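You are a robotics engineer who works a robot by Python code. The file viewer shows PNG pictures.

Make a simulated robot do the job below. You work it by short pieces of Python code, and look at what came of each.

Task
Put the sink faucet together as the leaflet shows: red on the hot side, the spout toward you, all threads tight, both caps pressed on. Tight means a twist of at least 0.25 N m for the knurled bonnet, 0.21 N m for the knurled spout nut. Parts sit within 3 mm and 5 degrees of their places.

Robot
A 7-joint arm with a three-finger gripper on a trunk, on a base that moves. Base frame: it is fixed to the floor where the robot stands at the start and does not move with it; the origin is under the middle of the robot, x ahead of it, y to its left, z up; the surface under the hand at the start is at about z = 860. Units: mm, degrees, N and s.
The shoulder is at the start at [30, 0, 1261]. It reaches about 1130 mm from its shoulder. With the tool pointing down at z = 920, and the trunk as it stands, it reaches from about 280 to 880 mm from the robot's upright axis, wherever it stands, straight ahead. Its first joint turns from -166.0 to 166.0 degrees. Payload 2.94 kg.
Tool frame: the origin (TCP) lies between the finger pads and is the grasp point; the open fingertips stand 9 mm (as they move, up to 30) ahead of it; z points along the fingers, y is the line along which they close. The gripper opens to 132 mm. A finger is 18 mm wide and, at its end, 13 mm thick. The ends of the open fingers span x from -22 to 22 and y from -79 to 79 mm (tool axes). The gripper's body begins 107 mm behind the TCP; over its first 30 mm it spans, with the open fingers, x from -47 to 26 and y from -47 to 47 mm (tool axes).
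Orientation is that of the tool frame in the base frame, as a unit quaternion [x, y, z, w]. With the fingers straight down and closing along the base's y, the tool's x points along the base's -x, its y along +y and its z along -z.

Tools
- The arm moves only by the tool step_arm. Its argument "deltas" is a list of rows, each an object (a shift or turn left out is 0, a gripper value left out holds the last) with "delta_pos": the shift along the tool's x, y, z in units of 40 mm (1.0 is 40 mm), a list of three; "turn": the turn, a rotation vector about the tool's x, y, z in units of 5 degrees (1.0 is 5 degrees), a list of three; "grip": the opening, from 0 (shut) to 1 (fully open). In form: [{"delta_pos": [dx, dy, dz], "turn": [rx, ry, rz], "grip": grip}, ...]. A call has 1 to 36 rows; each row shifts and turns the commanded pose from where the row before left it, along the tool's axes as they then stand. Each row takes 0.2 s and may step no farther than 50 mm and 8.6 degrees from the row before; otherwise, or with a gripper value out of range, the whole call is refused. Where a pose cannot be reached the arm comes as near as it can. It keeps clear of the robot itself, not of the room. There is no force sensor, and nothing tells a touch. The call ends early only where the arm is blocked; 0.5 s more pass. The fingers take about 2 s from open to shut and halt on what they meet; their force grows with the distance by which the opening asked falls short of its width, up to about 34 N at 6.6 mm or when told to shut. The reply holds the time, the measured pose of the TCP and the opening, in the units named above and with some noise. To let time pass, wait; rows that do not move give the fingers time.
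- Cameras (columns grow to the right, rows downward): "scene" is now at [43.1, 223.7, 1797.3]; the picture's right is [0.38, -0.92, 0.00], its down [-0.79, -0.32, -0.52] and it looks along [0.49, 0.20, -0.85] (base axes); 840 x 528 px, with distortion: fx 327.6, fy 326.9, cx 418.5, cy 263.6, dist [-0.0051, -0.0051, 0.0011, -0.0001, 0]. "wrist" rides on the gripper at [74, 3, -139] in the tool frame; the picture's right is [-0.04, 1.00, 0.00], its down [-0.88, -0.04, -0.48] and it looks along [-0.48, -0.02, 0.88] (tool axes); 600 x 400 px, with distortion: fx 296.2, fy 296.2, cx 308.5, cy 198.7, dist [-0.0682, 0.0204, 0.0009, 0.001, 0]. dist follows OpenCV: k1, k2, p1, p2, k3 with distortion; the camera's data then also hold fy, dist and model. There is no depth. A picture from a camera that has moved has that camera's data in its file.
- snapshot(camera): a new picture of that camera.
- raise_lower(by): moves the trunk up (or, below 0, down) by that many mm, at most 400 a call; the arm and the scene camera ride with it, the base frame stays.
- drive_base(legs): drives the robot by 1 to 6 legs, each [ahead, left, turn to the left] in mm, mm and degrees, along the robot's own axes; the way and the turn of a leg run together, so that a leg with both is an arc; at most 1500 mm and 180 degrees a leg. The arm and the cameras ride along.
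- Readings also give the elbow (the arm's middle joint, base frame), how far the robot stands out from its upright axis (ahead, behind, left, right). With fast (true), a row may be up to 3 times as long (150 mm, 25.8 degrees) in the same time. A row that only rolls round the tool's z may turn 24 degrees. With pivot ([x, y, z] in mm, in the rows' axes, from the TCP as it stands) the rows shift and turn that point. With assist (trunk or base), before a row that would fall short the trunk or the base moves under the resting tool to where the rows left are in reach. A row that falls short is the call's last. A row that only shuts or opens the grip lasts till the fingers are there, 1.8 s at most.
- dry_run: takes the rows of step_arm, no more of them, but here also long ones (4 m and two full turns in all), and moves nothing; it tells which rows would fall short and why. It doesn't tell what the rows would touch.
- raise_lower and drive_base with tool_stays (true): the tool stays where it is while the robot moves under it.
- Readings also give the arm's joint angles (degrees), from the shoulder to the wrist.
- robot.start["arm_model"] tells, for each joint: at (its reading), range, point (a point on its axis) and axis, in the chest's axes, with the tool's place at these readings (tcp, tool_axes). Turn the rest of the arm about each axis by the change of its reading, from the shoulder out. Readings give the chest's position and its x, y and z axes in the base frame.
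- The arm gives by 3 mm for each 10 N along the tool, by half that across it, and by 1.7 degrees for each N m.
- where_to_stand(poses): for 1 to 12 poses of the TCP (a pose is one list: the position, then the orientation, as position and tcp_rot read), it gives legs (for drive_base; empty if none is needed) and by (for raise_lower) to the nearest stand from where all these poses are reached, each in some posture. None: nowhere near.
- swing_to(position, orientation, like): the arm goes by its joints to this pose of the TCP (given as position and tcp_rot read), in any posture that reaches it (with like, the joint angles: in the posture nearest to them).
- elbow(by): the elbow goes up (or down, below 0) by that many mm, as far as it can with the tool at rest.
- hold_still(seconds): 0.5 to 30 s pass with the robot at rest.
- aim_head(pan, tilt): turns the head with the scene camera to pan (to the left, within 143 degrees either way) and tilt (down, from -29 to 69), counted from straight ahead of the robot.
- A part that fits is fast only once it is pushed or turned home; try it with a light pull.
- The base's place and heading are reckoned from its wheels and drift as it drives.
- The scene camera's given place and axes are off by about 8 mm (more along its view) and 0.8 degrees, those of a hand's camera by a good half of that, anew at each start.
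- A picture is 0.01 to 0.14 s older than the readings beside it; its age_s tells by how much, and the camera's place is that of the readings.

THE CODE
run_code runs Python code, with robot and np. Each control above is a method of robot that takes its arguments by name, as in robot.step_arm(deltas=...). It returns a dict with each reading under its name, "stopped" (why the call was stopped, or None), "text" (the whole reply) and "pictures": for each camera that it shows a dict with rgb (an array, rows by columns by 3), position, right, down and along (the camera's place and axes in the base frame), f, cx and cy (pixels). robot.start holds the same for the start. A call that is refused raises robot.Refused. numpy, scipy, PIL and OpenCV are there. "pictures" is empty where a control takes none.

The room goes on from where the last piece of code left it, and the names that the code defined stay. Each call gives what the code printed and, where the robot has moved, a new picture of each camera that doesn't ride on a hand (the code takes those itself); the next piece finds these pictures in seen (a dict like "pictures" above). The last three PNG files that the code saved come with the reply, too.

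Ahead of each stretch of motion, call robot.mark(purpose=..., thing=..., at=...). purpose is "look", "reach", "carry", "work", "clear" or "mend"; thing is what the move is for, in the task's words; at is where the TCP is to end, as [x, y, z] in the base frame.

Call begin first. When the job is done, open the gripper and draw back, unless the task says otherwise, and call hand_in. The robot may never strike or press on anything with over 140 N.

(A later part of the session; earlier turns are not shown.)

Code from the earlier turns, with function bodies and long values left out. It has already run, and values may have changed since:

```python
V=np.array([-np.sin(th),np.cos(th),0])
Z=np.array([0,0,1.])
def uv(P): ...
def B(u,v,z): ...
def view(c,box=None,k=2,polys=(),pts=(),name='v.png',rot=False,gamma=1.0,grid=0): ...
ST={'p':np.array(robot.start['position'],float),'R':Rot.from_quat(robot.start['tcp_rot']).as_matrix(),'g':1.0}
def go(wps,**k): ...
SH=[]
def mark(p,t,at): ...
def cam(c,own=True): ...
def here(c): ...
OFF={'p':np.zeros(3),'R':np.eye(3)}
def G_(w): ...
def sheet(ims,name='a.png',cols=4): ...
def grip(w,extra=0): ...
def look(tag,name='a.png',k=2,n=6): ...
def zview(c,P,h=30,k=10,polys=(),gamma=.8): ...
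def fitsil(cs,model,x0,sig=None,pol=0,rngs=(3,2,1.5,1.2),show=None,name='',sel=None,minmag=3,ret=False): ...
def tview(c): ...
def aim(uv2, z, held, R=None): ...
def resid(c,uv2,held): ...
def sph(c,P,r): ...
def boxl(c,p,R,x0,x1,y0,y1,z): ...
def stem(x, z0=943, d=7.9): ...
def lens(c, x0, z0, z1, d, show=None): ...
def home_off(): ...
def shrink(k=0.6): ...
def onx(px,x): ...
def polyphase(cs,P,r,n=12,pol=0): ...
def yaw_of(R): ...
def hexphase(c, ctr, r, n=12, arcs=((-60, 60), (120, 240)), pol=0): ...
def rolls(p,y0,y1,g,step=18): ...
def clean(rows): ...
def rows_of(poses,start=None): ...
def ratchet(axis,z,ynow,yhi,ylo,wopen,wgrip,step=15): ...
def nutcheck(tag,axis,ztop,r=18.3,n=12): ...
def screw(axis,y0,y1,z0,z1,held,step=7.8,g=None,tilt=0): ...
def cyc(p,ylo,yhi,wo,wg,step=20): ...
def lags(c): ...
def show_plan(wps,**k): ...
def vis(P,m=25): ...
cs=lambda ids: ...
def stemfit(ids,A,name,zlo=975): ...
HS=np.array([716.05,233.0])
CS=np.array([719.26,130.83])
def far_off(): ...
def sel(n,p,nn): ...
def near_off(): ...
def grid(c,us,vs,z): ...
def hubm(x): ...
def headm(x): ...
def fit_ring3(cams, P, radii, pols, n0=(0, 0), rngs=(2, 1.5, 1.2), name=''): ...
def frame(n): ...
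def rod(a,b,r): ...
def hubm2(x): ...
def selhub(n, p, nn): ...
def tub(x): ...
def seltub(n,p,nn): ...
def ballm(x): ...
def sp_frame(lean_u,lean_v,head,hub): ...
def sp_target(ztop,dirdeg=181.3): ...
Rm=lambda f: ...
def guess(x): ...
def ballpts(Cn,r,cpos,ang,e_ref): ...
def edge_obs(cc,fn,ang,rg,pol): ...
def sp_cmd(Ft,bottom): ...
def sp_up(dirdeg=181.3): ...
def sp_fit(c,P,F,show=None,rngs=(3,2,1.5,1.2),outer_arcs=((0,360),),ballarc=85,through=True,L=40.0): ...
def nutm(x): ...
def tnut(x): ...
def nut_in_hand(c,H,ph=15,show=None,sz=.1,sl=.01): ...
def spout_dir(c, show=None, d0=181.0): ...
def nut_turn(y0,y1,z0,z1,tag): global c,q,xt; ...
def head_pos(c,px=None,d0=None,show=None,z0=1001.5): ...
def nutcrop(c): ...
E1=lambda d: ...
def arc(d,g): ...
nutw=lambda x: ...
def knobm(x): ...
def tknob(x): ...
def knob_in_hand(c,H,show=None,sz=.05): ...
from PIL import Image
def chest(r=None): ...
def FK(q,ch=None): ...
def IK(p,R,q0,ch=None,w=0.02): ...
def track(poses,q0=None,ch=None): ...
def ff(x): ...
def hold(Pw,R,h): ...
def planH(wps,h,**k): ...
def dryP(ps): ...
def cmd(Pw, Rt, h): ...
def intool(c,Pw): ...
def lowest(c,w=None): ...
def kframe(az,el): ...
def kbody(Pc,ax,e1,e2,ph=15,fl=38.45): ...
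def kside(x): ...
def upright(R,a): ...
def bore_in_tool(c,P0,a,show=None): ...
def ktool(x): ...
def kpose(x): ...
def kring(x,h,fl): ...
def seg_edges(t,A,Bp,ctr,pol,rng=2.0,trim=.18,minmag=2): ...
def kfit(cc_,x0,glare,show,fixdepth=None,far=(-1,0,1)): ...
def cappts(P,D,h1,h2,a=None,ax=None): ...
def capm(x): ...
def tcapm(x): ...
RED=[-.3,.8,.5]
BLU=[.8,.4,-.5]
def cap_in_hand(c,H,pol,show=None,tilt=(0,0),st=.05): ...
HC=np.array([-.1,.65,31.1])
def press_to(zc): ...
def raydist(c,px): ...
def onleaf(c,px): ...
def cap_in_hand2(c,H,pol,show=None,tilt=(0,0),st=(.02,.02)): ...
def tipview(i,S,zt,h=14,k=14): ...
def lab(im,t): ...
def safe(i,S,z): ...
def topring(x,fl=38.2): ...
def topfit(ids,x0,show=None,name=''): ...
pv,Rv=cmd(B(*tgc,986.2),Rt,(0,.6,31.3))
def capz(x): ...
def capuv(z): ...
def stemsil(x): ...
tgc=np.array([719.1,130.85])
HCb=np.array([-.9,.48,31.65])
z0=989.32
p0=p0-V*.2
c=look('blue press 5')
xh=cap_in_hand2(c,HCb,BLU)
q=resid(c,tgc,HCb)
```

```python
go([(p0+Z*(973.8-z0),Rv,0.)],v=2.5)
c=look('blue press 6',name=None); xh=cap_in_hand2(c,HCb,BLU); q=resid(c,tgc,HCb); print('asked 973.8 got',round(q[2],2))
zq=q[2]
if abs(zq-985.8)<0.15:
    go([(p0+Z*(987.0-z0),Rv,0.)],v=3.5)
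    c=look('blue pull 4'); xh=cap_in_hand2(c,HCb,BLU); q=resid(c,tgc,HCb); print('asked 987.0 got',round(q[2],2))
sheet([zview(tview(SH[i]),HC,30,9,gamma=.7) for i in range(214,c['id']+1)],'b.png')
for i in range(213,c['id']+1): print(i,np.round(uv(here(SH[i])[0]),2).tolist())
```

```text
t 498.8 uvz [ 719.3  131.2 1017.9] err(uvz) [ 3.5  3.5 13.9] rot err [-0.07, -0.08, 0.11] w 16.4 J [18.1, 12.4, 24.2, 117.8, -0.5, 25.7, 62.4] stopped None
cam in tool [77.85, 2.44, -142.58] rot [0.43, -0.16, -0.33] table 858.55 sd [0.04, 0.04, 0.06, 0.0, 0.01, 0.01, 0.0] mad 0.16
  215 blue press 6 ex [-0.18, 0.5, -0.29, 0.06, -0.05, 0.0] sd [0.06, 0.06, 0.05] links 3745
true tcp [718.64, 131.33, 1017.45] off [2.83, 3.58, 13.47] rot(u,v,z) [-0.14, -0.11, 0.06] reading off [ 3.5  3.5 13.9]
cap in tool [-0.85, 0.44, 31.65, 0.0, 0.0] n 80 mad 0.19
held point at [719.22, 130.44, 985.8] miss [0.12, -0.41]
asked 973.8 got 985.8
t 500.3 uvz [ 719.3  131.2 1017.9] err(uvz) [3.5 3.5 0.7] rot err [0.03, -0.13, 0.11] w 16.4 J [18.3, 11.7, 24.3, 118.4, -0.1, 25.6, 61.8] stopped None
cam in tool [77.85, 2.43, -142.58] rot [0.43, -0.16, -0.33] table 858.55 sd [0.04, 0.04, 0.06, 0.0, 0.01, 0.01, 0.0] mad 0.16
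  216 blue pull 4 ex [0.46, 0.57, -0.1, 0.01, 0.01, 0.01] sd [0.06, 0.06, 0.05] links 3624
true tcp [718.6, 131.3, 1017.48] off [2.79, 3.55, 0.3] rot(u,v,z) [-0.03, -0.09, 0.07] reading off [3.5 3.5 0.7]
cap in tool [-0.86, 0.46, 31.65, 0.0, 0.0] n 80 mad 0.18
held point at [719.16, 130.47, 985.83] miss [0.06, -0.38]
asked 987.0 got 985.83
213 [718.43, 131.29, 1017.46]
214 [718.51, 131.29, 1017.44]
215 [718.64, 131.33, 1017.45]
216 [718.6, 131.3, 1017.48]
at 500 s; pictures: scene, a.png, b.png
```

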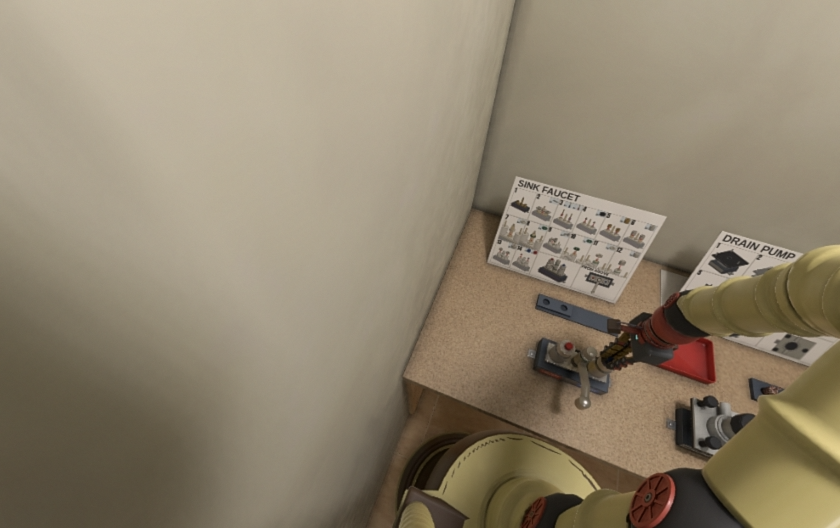

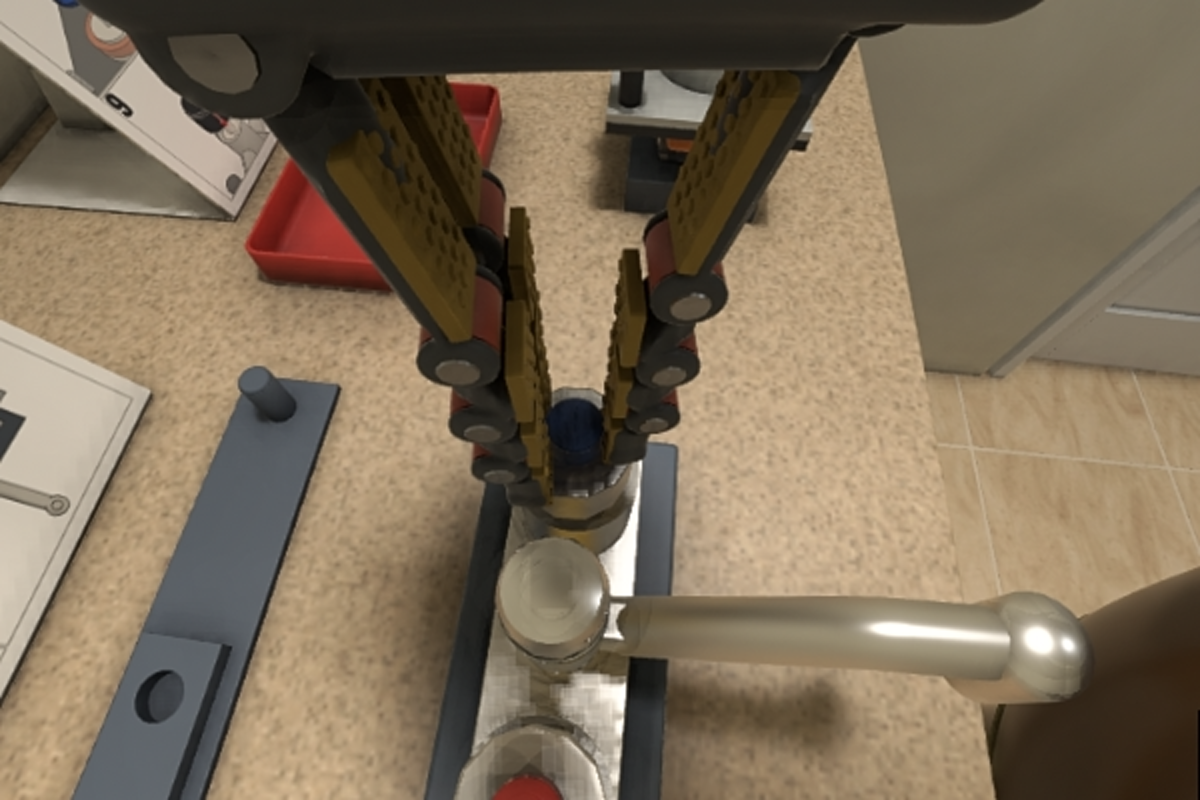

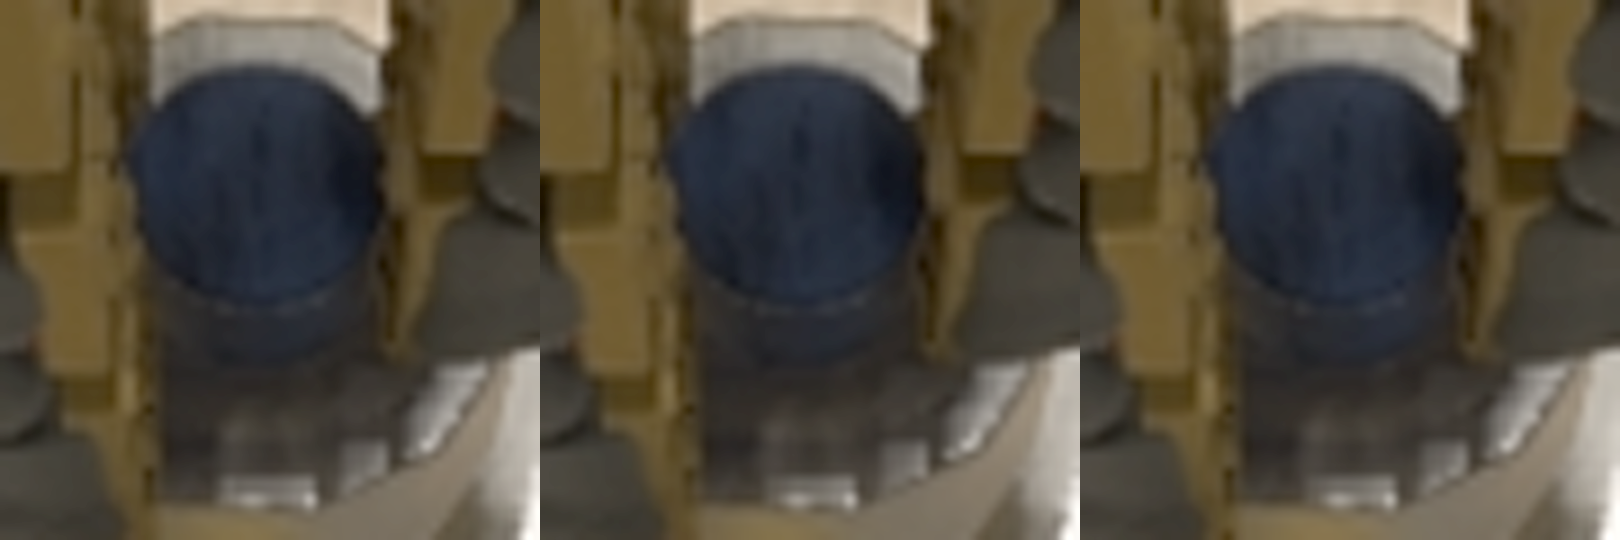

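```python
mark('clear','blue cap',B(700,150,1120))
grip(30)
c=look('blue let go'); print(np.round(uv(here(c)[0]),2).tolist()); sh=[]
for i in (206,c['id']):
    fitsil([cam(SH[i])],capuv(986.7),tgc,sig=[5,5],pol=BLU,show=sh,name='blue at z=986.7',rngs=(2,1.5,1.2))
sheet(sh,'b.png')
```

```text
t 501.3 uvz [ 719.6  131.  1019. ] err(uvz) [3.8 3.3 1.8] rot err [0.03, -0.13, 0.11] w 29.7 J [18.2, 11.6, 24.2, 118.4, -0.1, 25.8, 61.8] stopped None
cam in tool [77.86, 2.43, -142.58] rot [0.43, -0.16, -0.33] table 858.55 sd [0.04, 0.04, 0.06, 0.0, 0.01, 0.01, 0.0] mad 0.16
  217 blue let go ex [-1.0, 0.9, 0.24, 0.02, 0.09, -0.03] sd [0.06, 0.06, 0.05] links 3339
true tcp [718.47, 131.76, 1019.16] off [2.66, 4.02, 1.98] rot(u,v,z) [-0.03, -0.05, 0.07] reading off [3.8 3.3 1.8]
[718.47, 131.76, 1019.16]
blue at z=986.7 [718.8, 131.12] n 88 mad 0.19
blue at z=986.7 [719.23, 130.92] n 90 mad 0.24
at 501 s; pictures: scene, a.png, b.png
```

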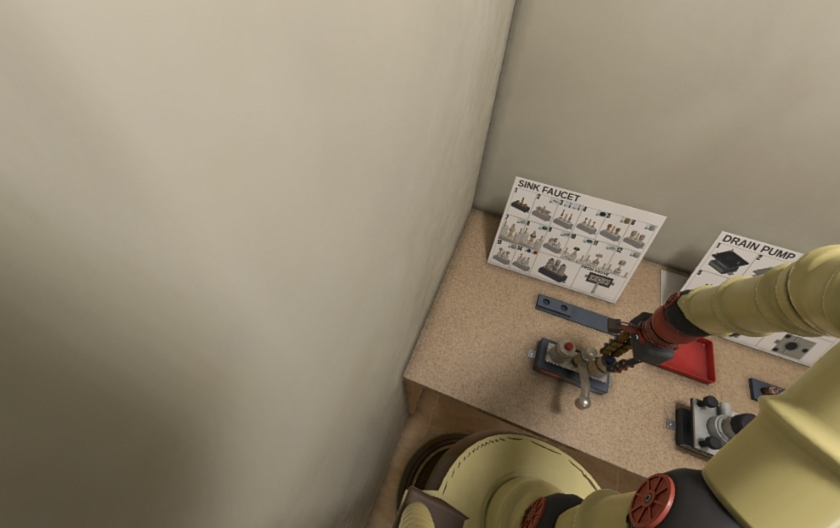

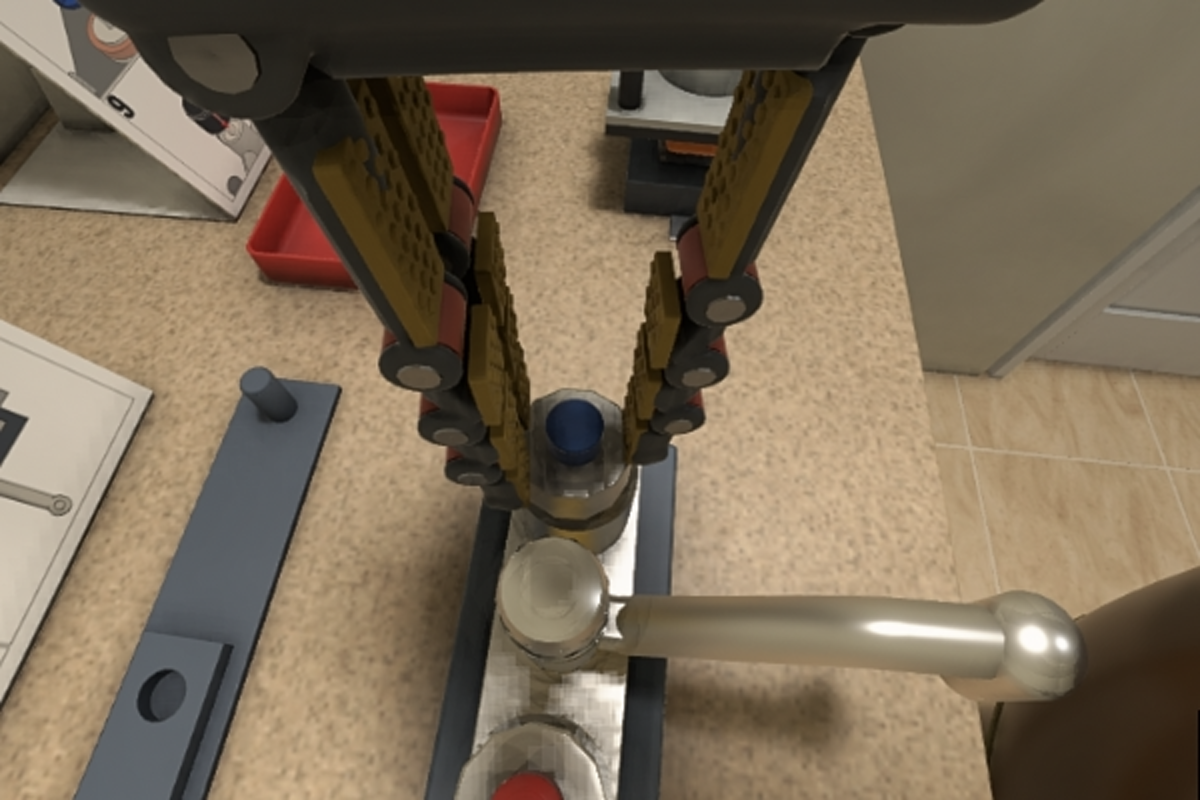

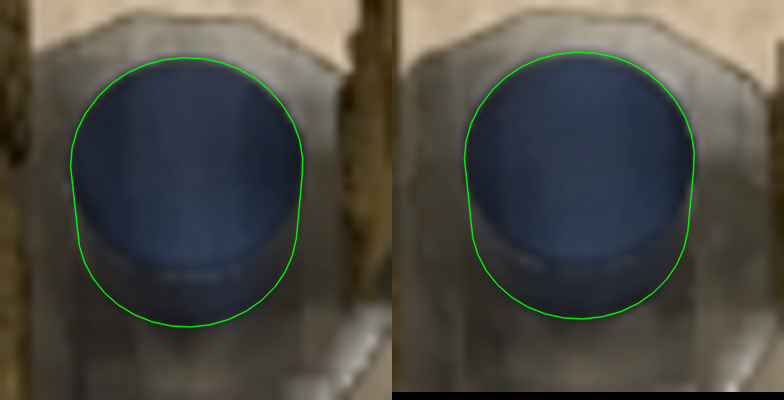

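```python
o=OFF['p'].copy()
mark('clear','faucet',B(625,285,1115))
go([(ST['p']+Z*50,Rv,G_(34),25),(B(690,180,1110)-o,Rv,G_(70)),(B(625,285,1115)-o,Rv,G_(100))],v=36,blend=20)
c=look('final',k=3)
r=robot.snapshot(camera='scene'); im=r['pictures']['scene']['rgb']
Image.fromarray(im[150:470,400:840]).resize((1760,1280),Image.LANCZOS).save('b.png')
```

```text
t 503.7 uvz [ 625.4  285.  1115.1] err(uvz) [3.  4.  2.1] rot err [-0.02, -0.23, -0.04] w 100.5 J [-3.6, -9.9, 20.5, 134.6, -0.2, 34.8, 83.7] stopped None
cam in tool [77.86, 2.43, -142.58] rot [0.43, -0.16, -0.33] table 858.55 sd [0.04, 0.04, 0.06, 0.0, 0.01, 0.01, 0.0] mad 0.16
  218 final ex [-0.59, 0.42, -0.49, -0.03, -0.04, 0.1] sd [0.16, 0.1, 0.09] links 2367
true tcp [625.18, 285.66, 1114.68] off [2.83, 4.68, 1.67] rot(u,v,z) [-0.18, -0.18, 0.1] reading off [3.  4.  2.1]
at 504 s; pictures: scene, a.png, b.png
```

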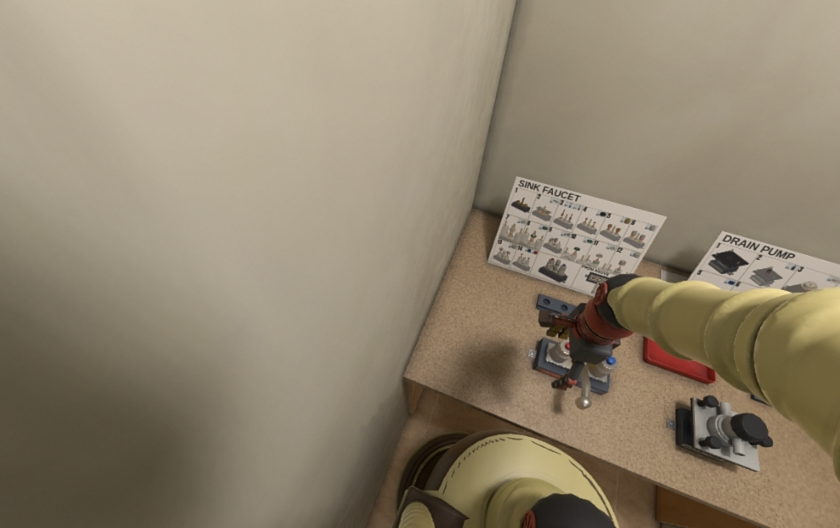

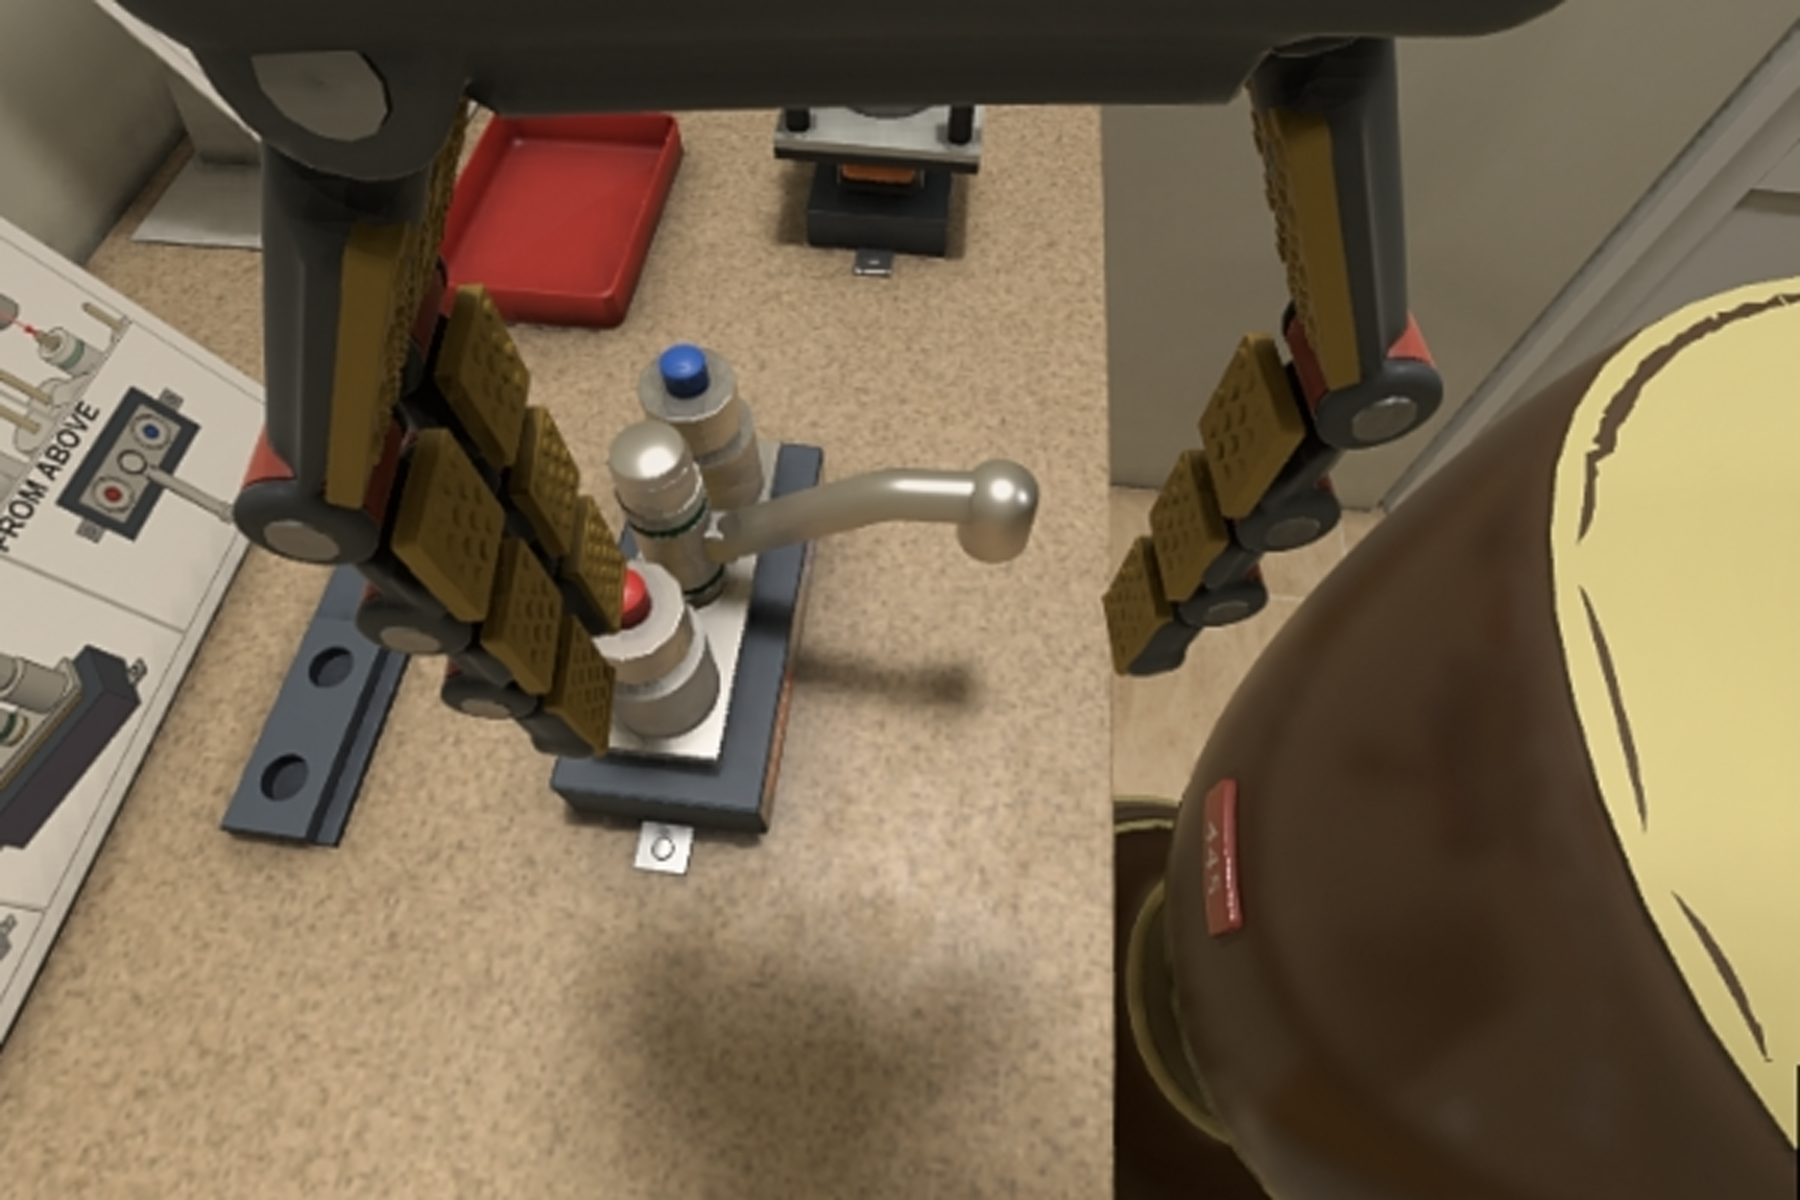

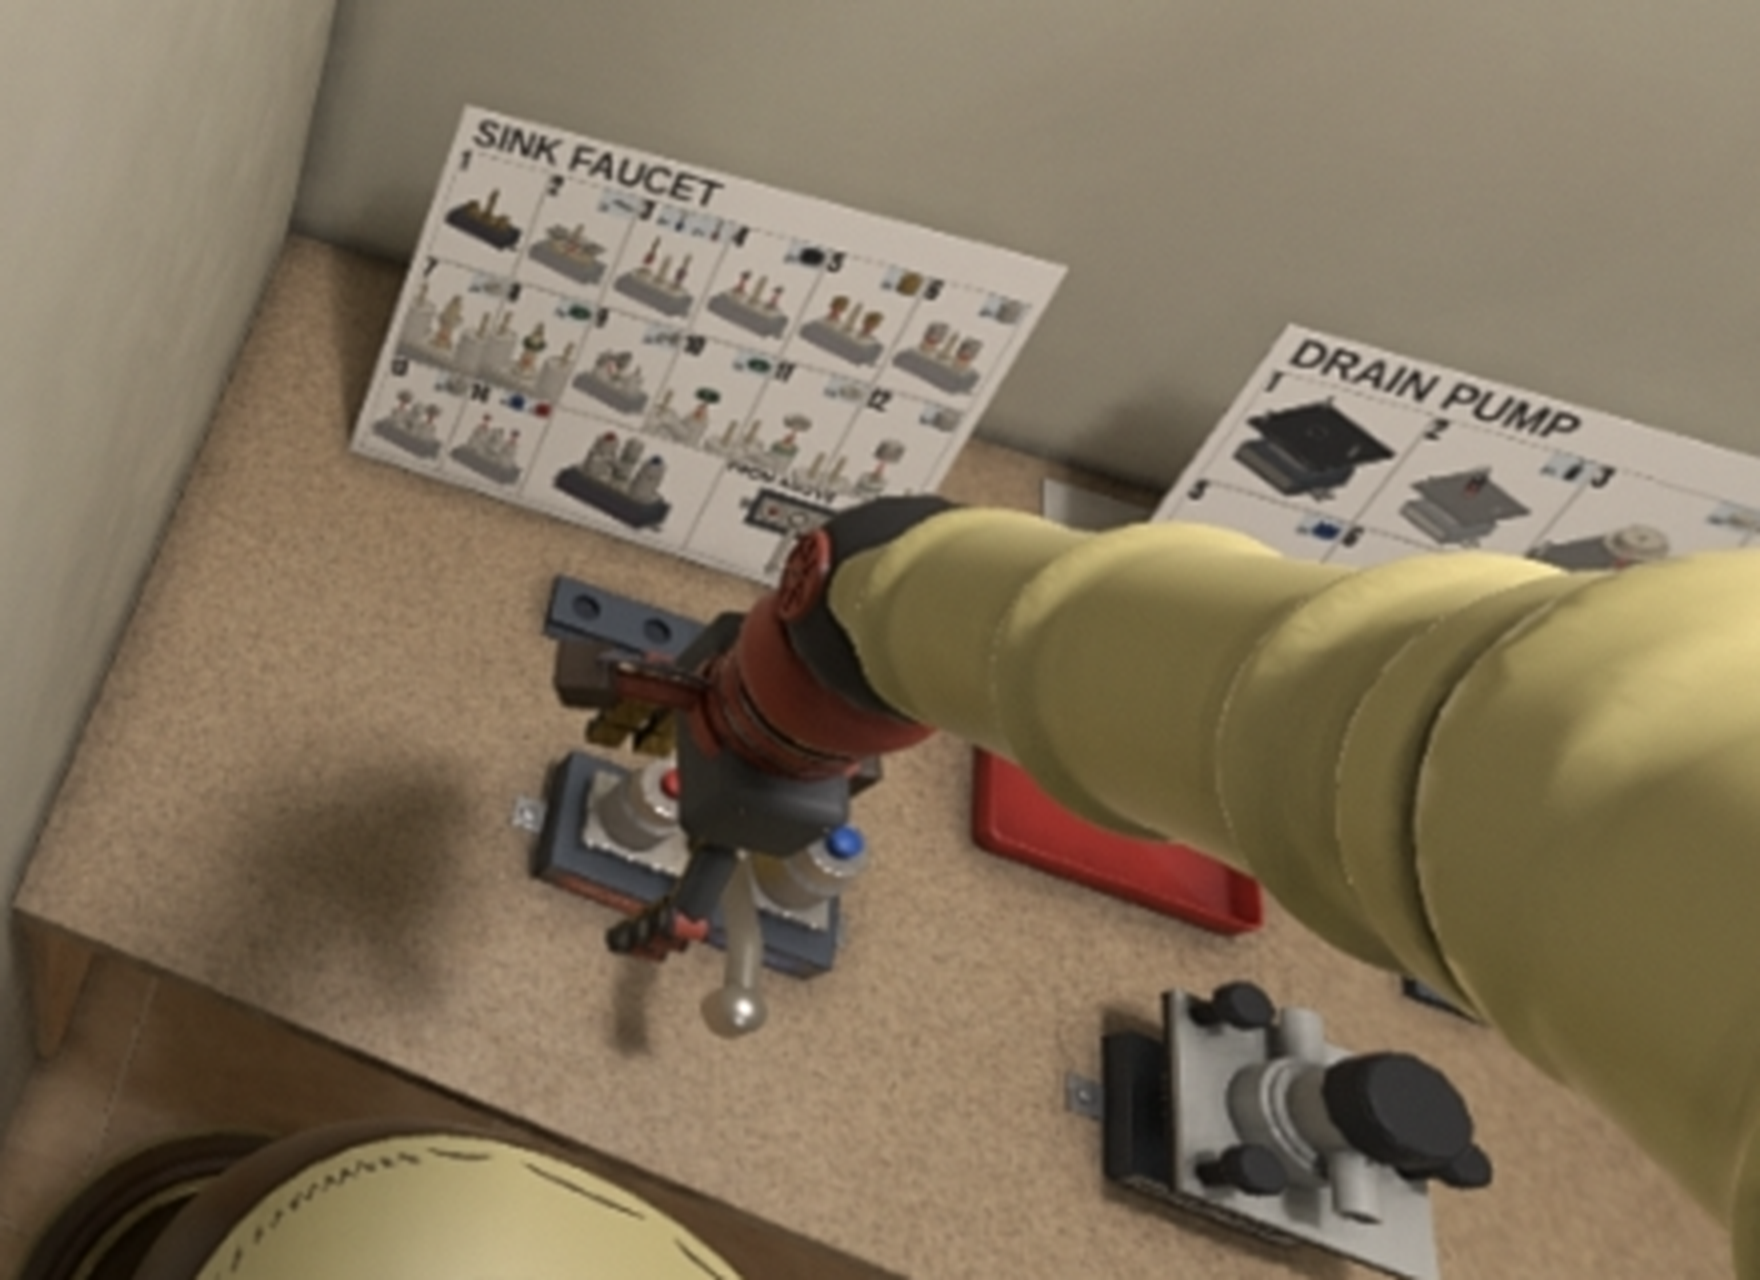

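```python
sh=[]
for i in (198,217,218):
    try: spout_dir(SH[i],sh); head_pos(SH[i],d0=181.5,show=sh)
    except Exception as e: print(i,e)
print('square would be',np.degrees(np.arctan2(HS[1]-CS[1],HS[0]-CS[0]))+90)
fitsil(cs([217,218]),capz,[719.2,130.9,986.7],sig=[5,5,5],pol=BLU,show=sh,name='blue',rngs=(2,1.5,1.2))
def capzr(x): return cappts(B(x[0],x[1],x[2]),17.69,11.5,15.1)
fitsil(cs([192,212,217,218]),capzr,[716.1,233.3,986.7],sig=[5,5,5],pol=RED,show=sh,name='red',rngs=(2,1.5,1.2))
sheet(sh,'a.png',cols=4)
view(SH[218],(320,140,440,300),k=8,name='b.png',rot=True)
```

```text
spout dir [181.94, -0.0] n 108 mad 0.13
blue cap above cold head dir, z, radius [ 180.6 1007.1  120.9]
spout dir [181.92, 0.01] n 130 mad 0.19
blue let go head dir, z, radius [181.5 998.9 126.2]
spout dir [182.96, 0.01] n 58 mad 0.12
final head dir, z, radius [ 180.4 1002.8  124.7]
square would be 181.79953970956626
blue [719.21, 131.19, 986.96] n 147 mad 0.21
red [716.09, 233.06, 986.28] n 194 mad 0.16
at 504 s; pictures: a.png, b.png
```

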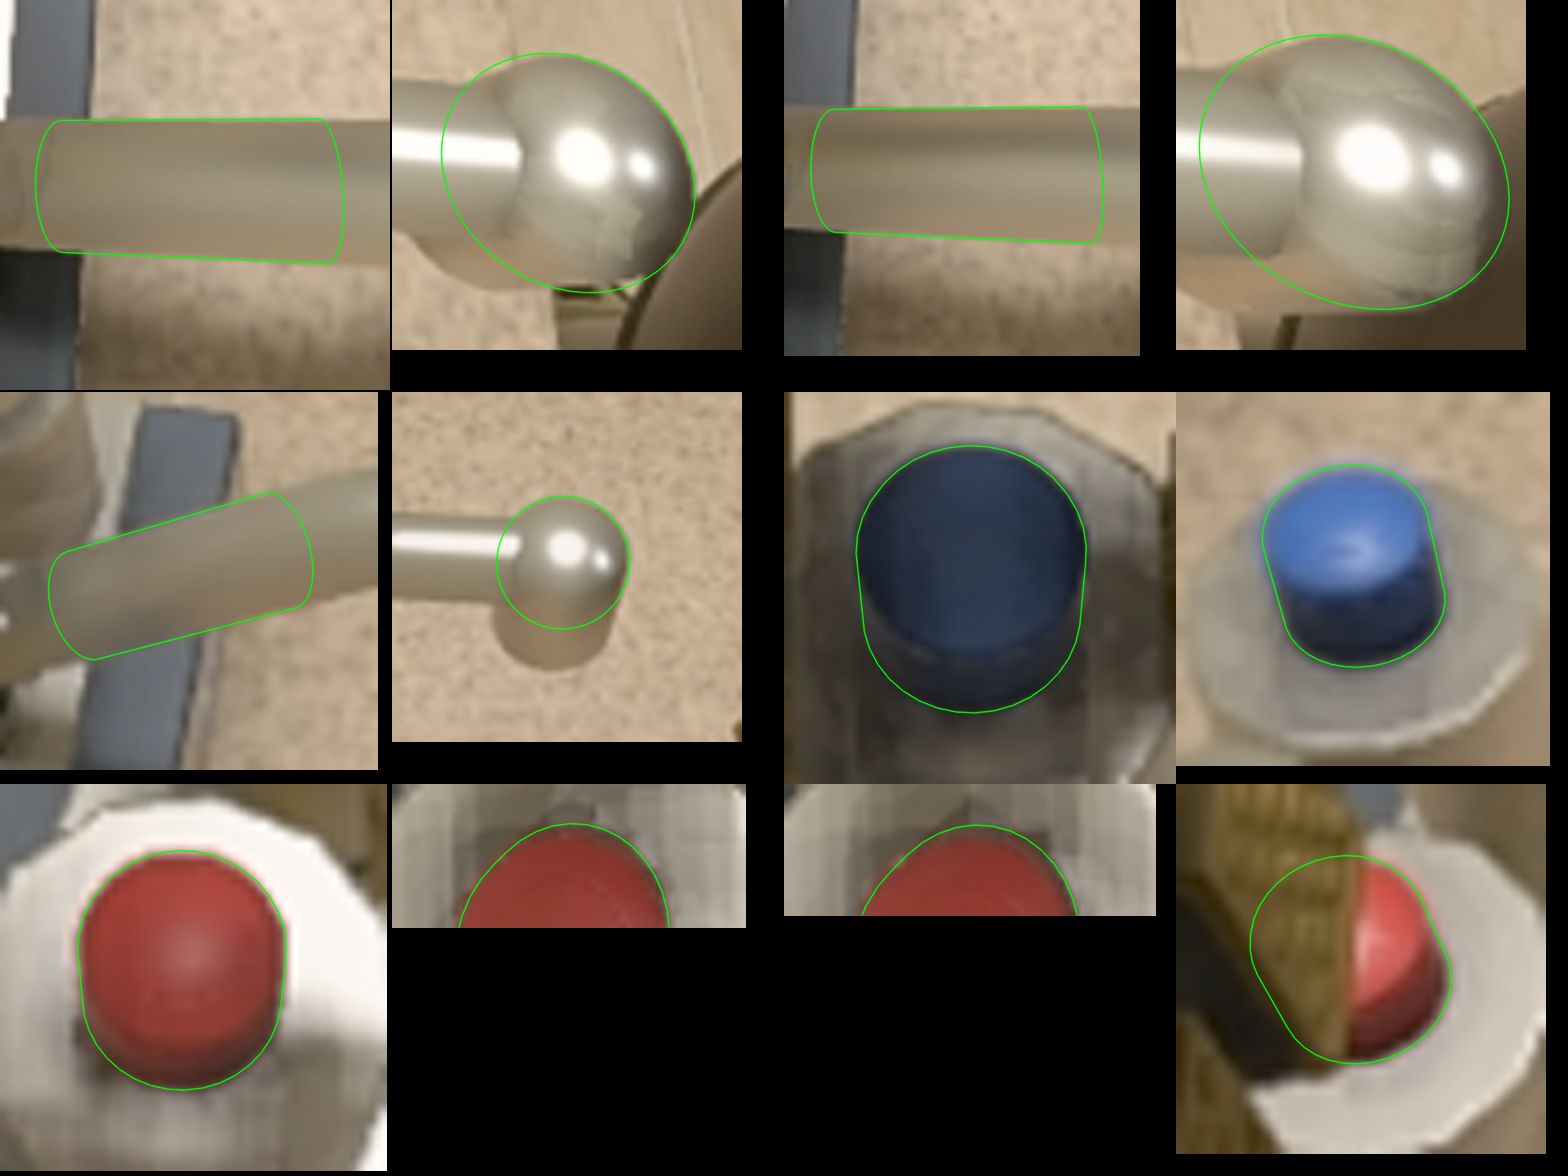

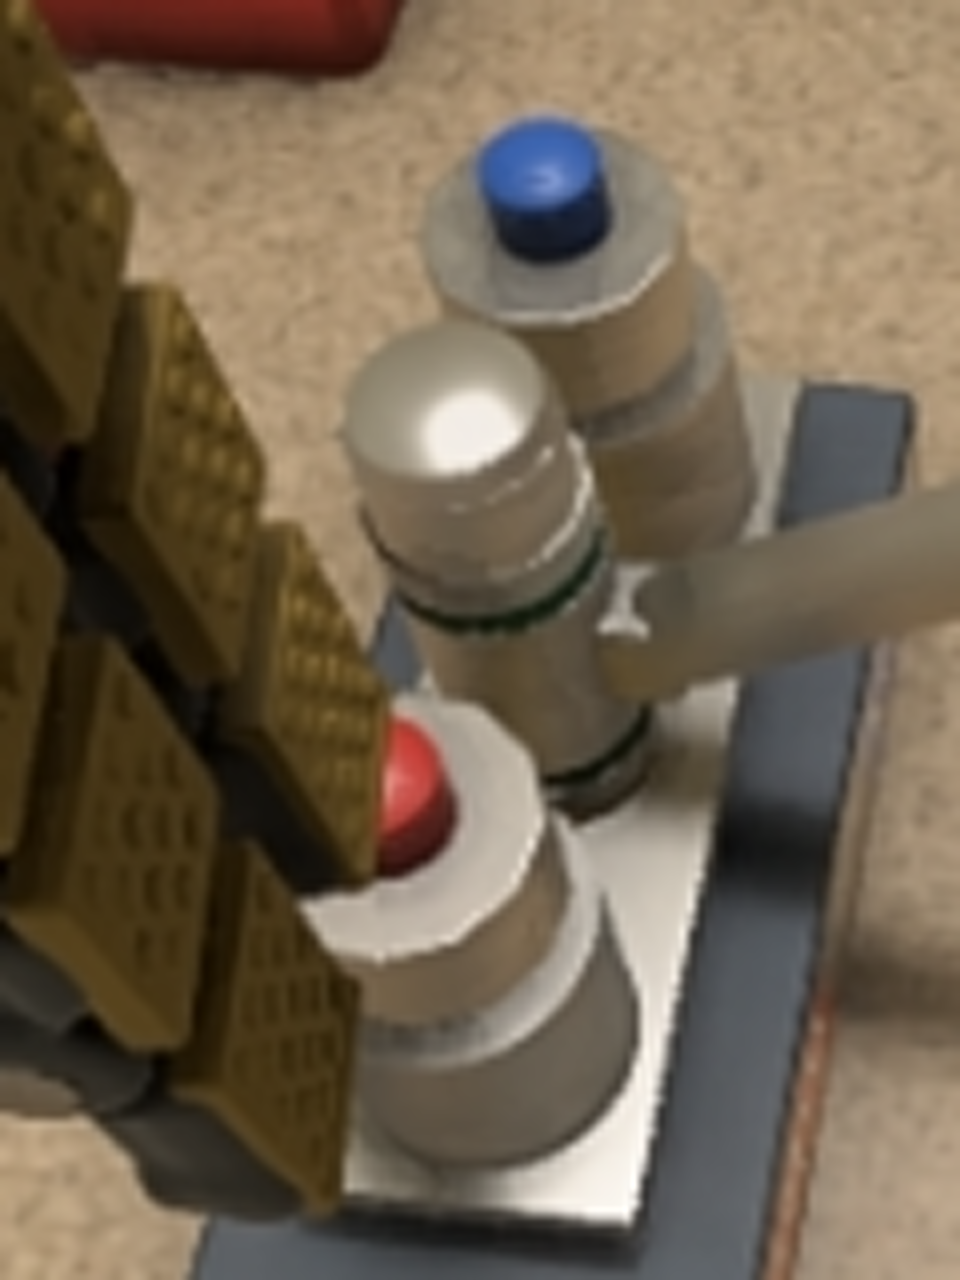

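Request:
hand_in()

```text
Handed in.
```

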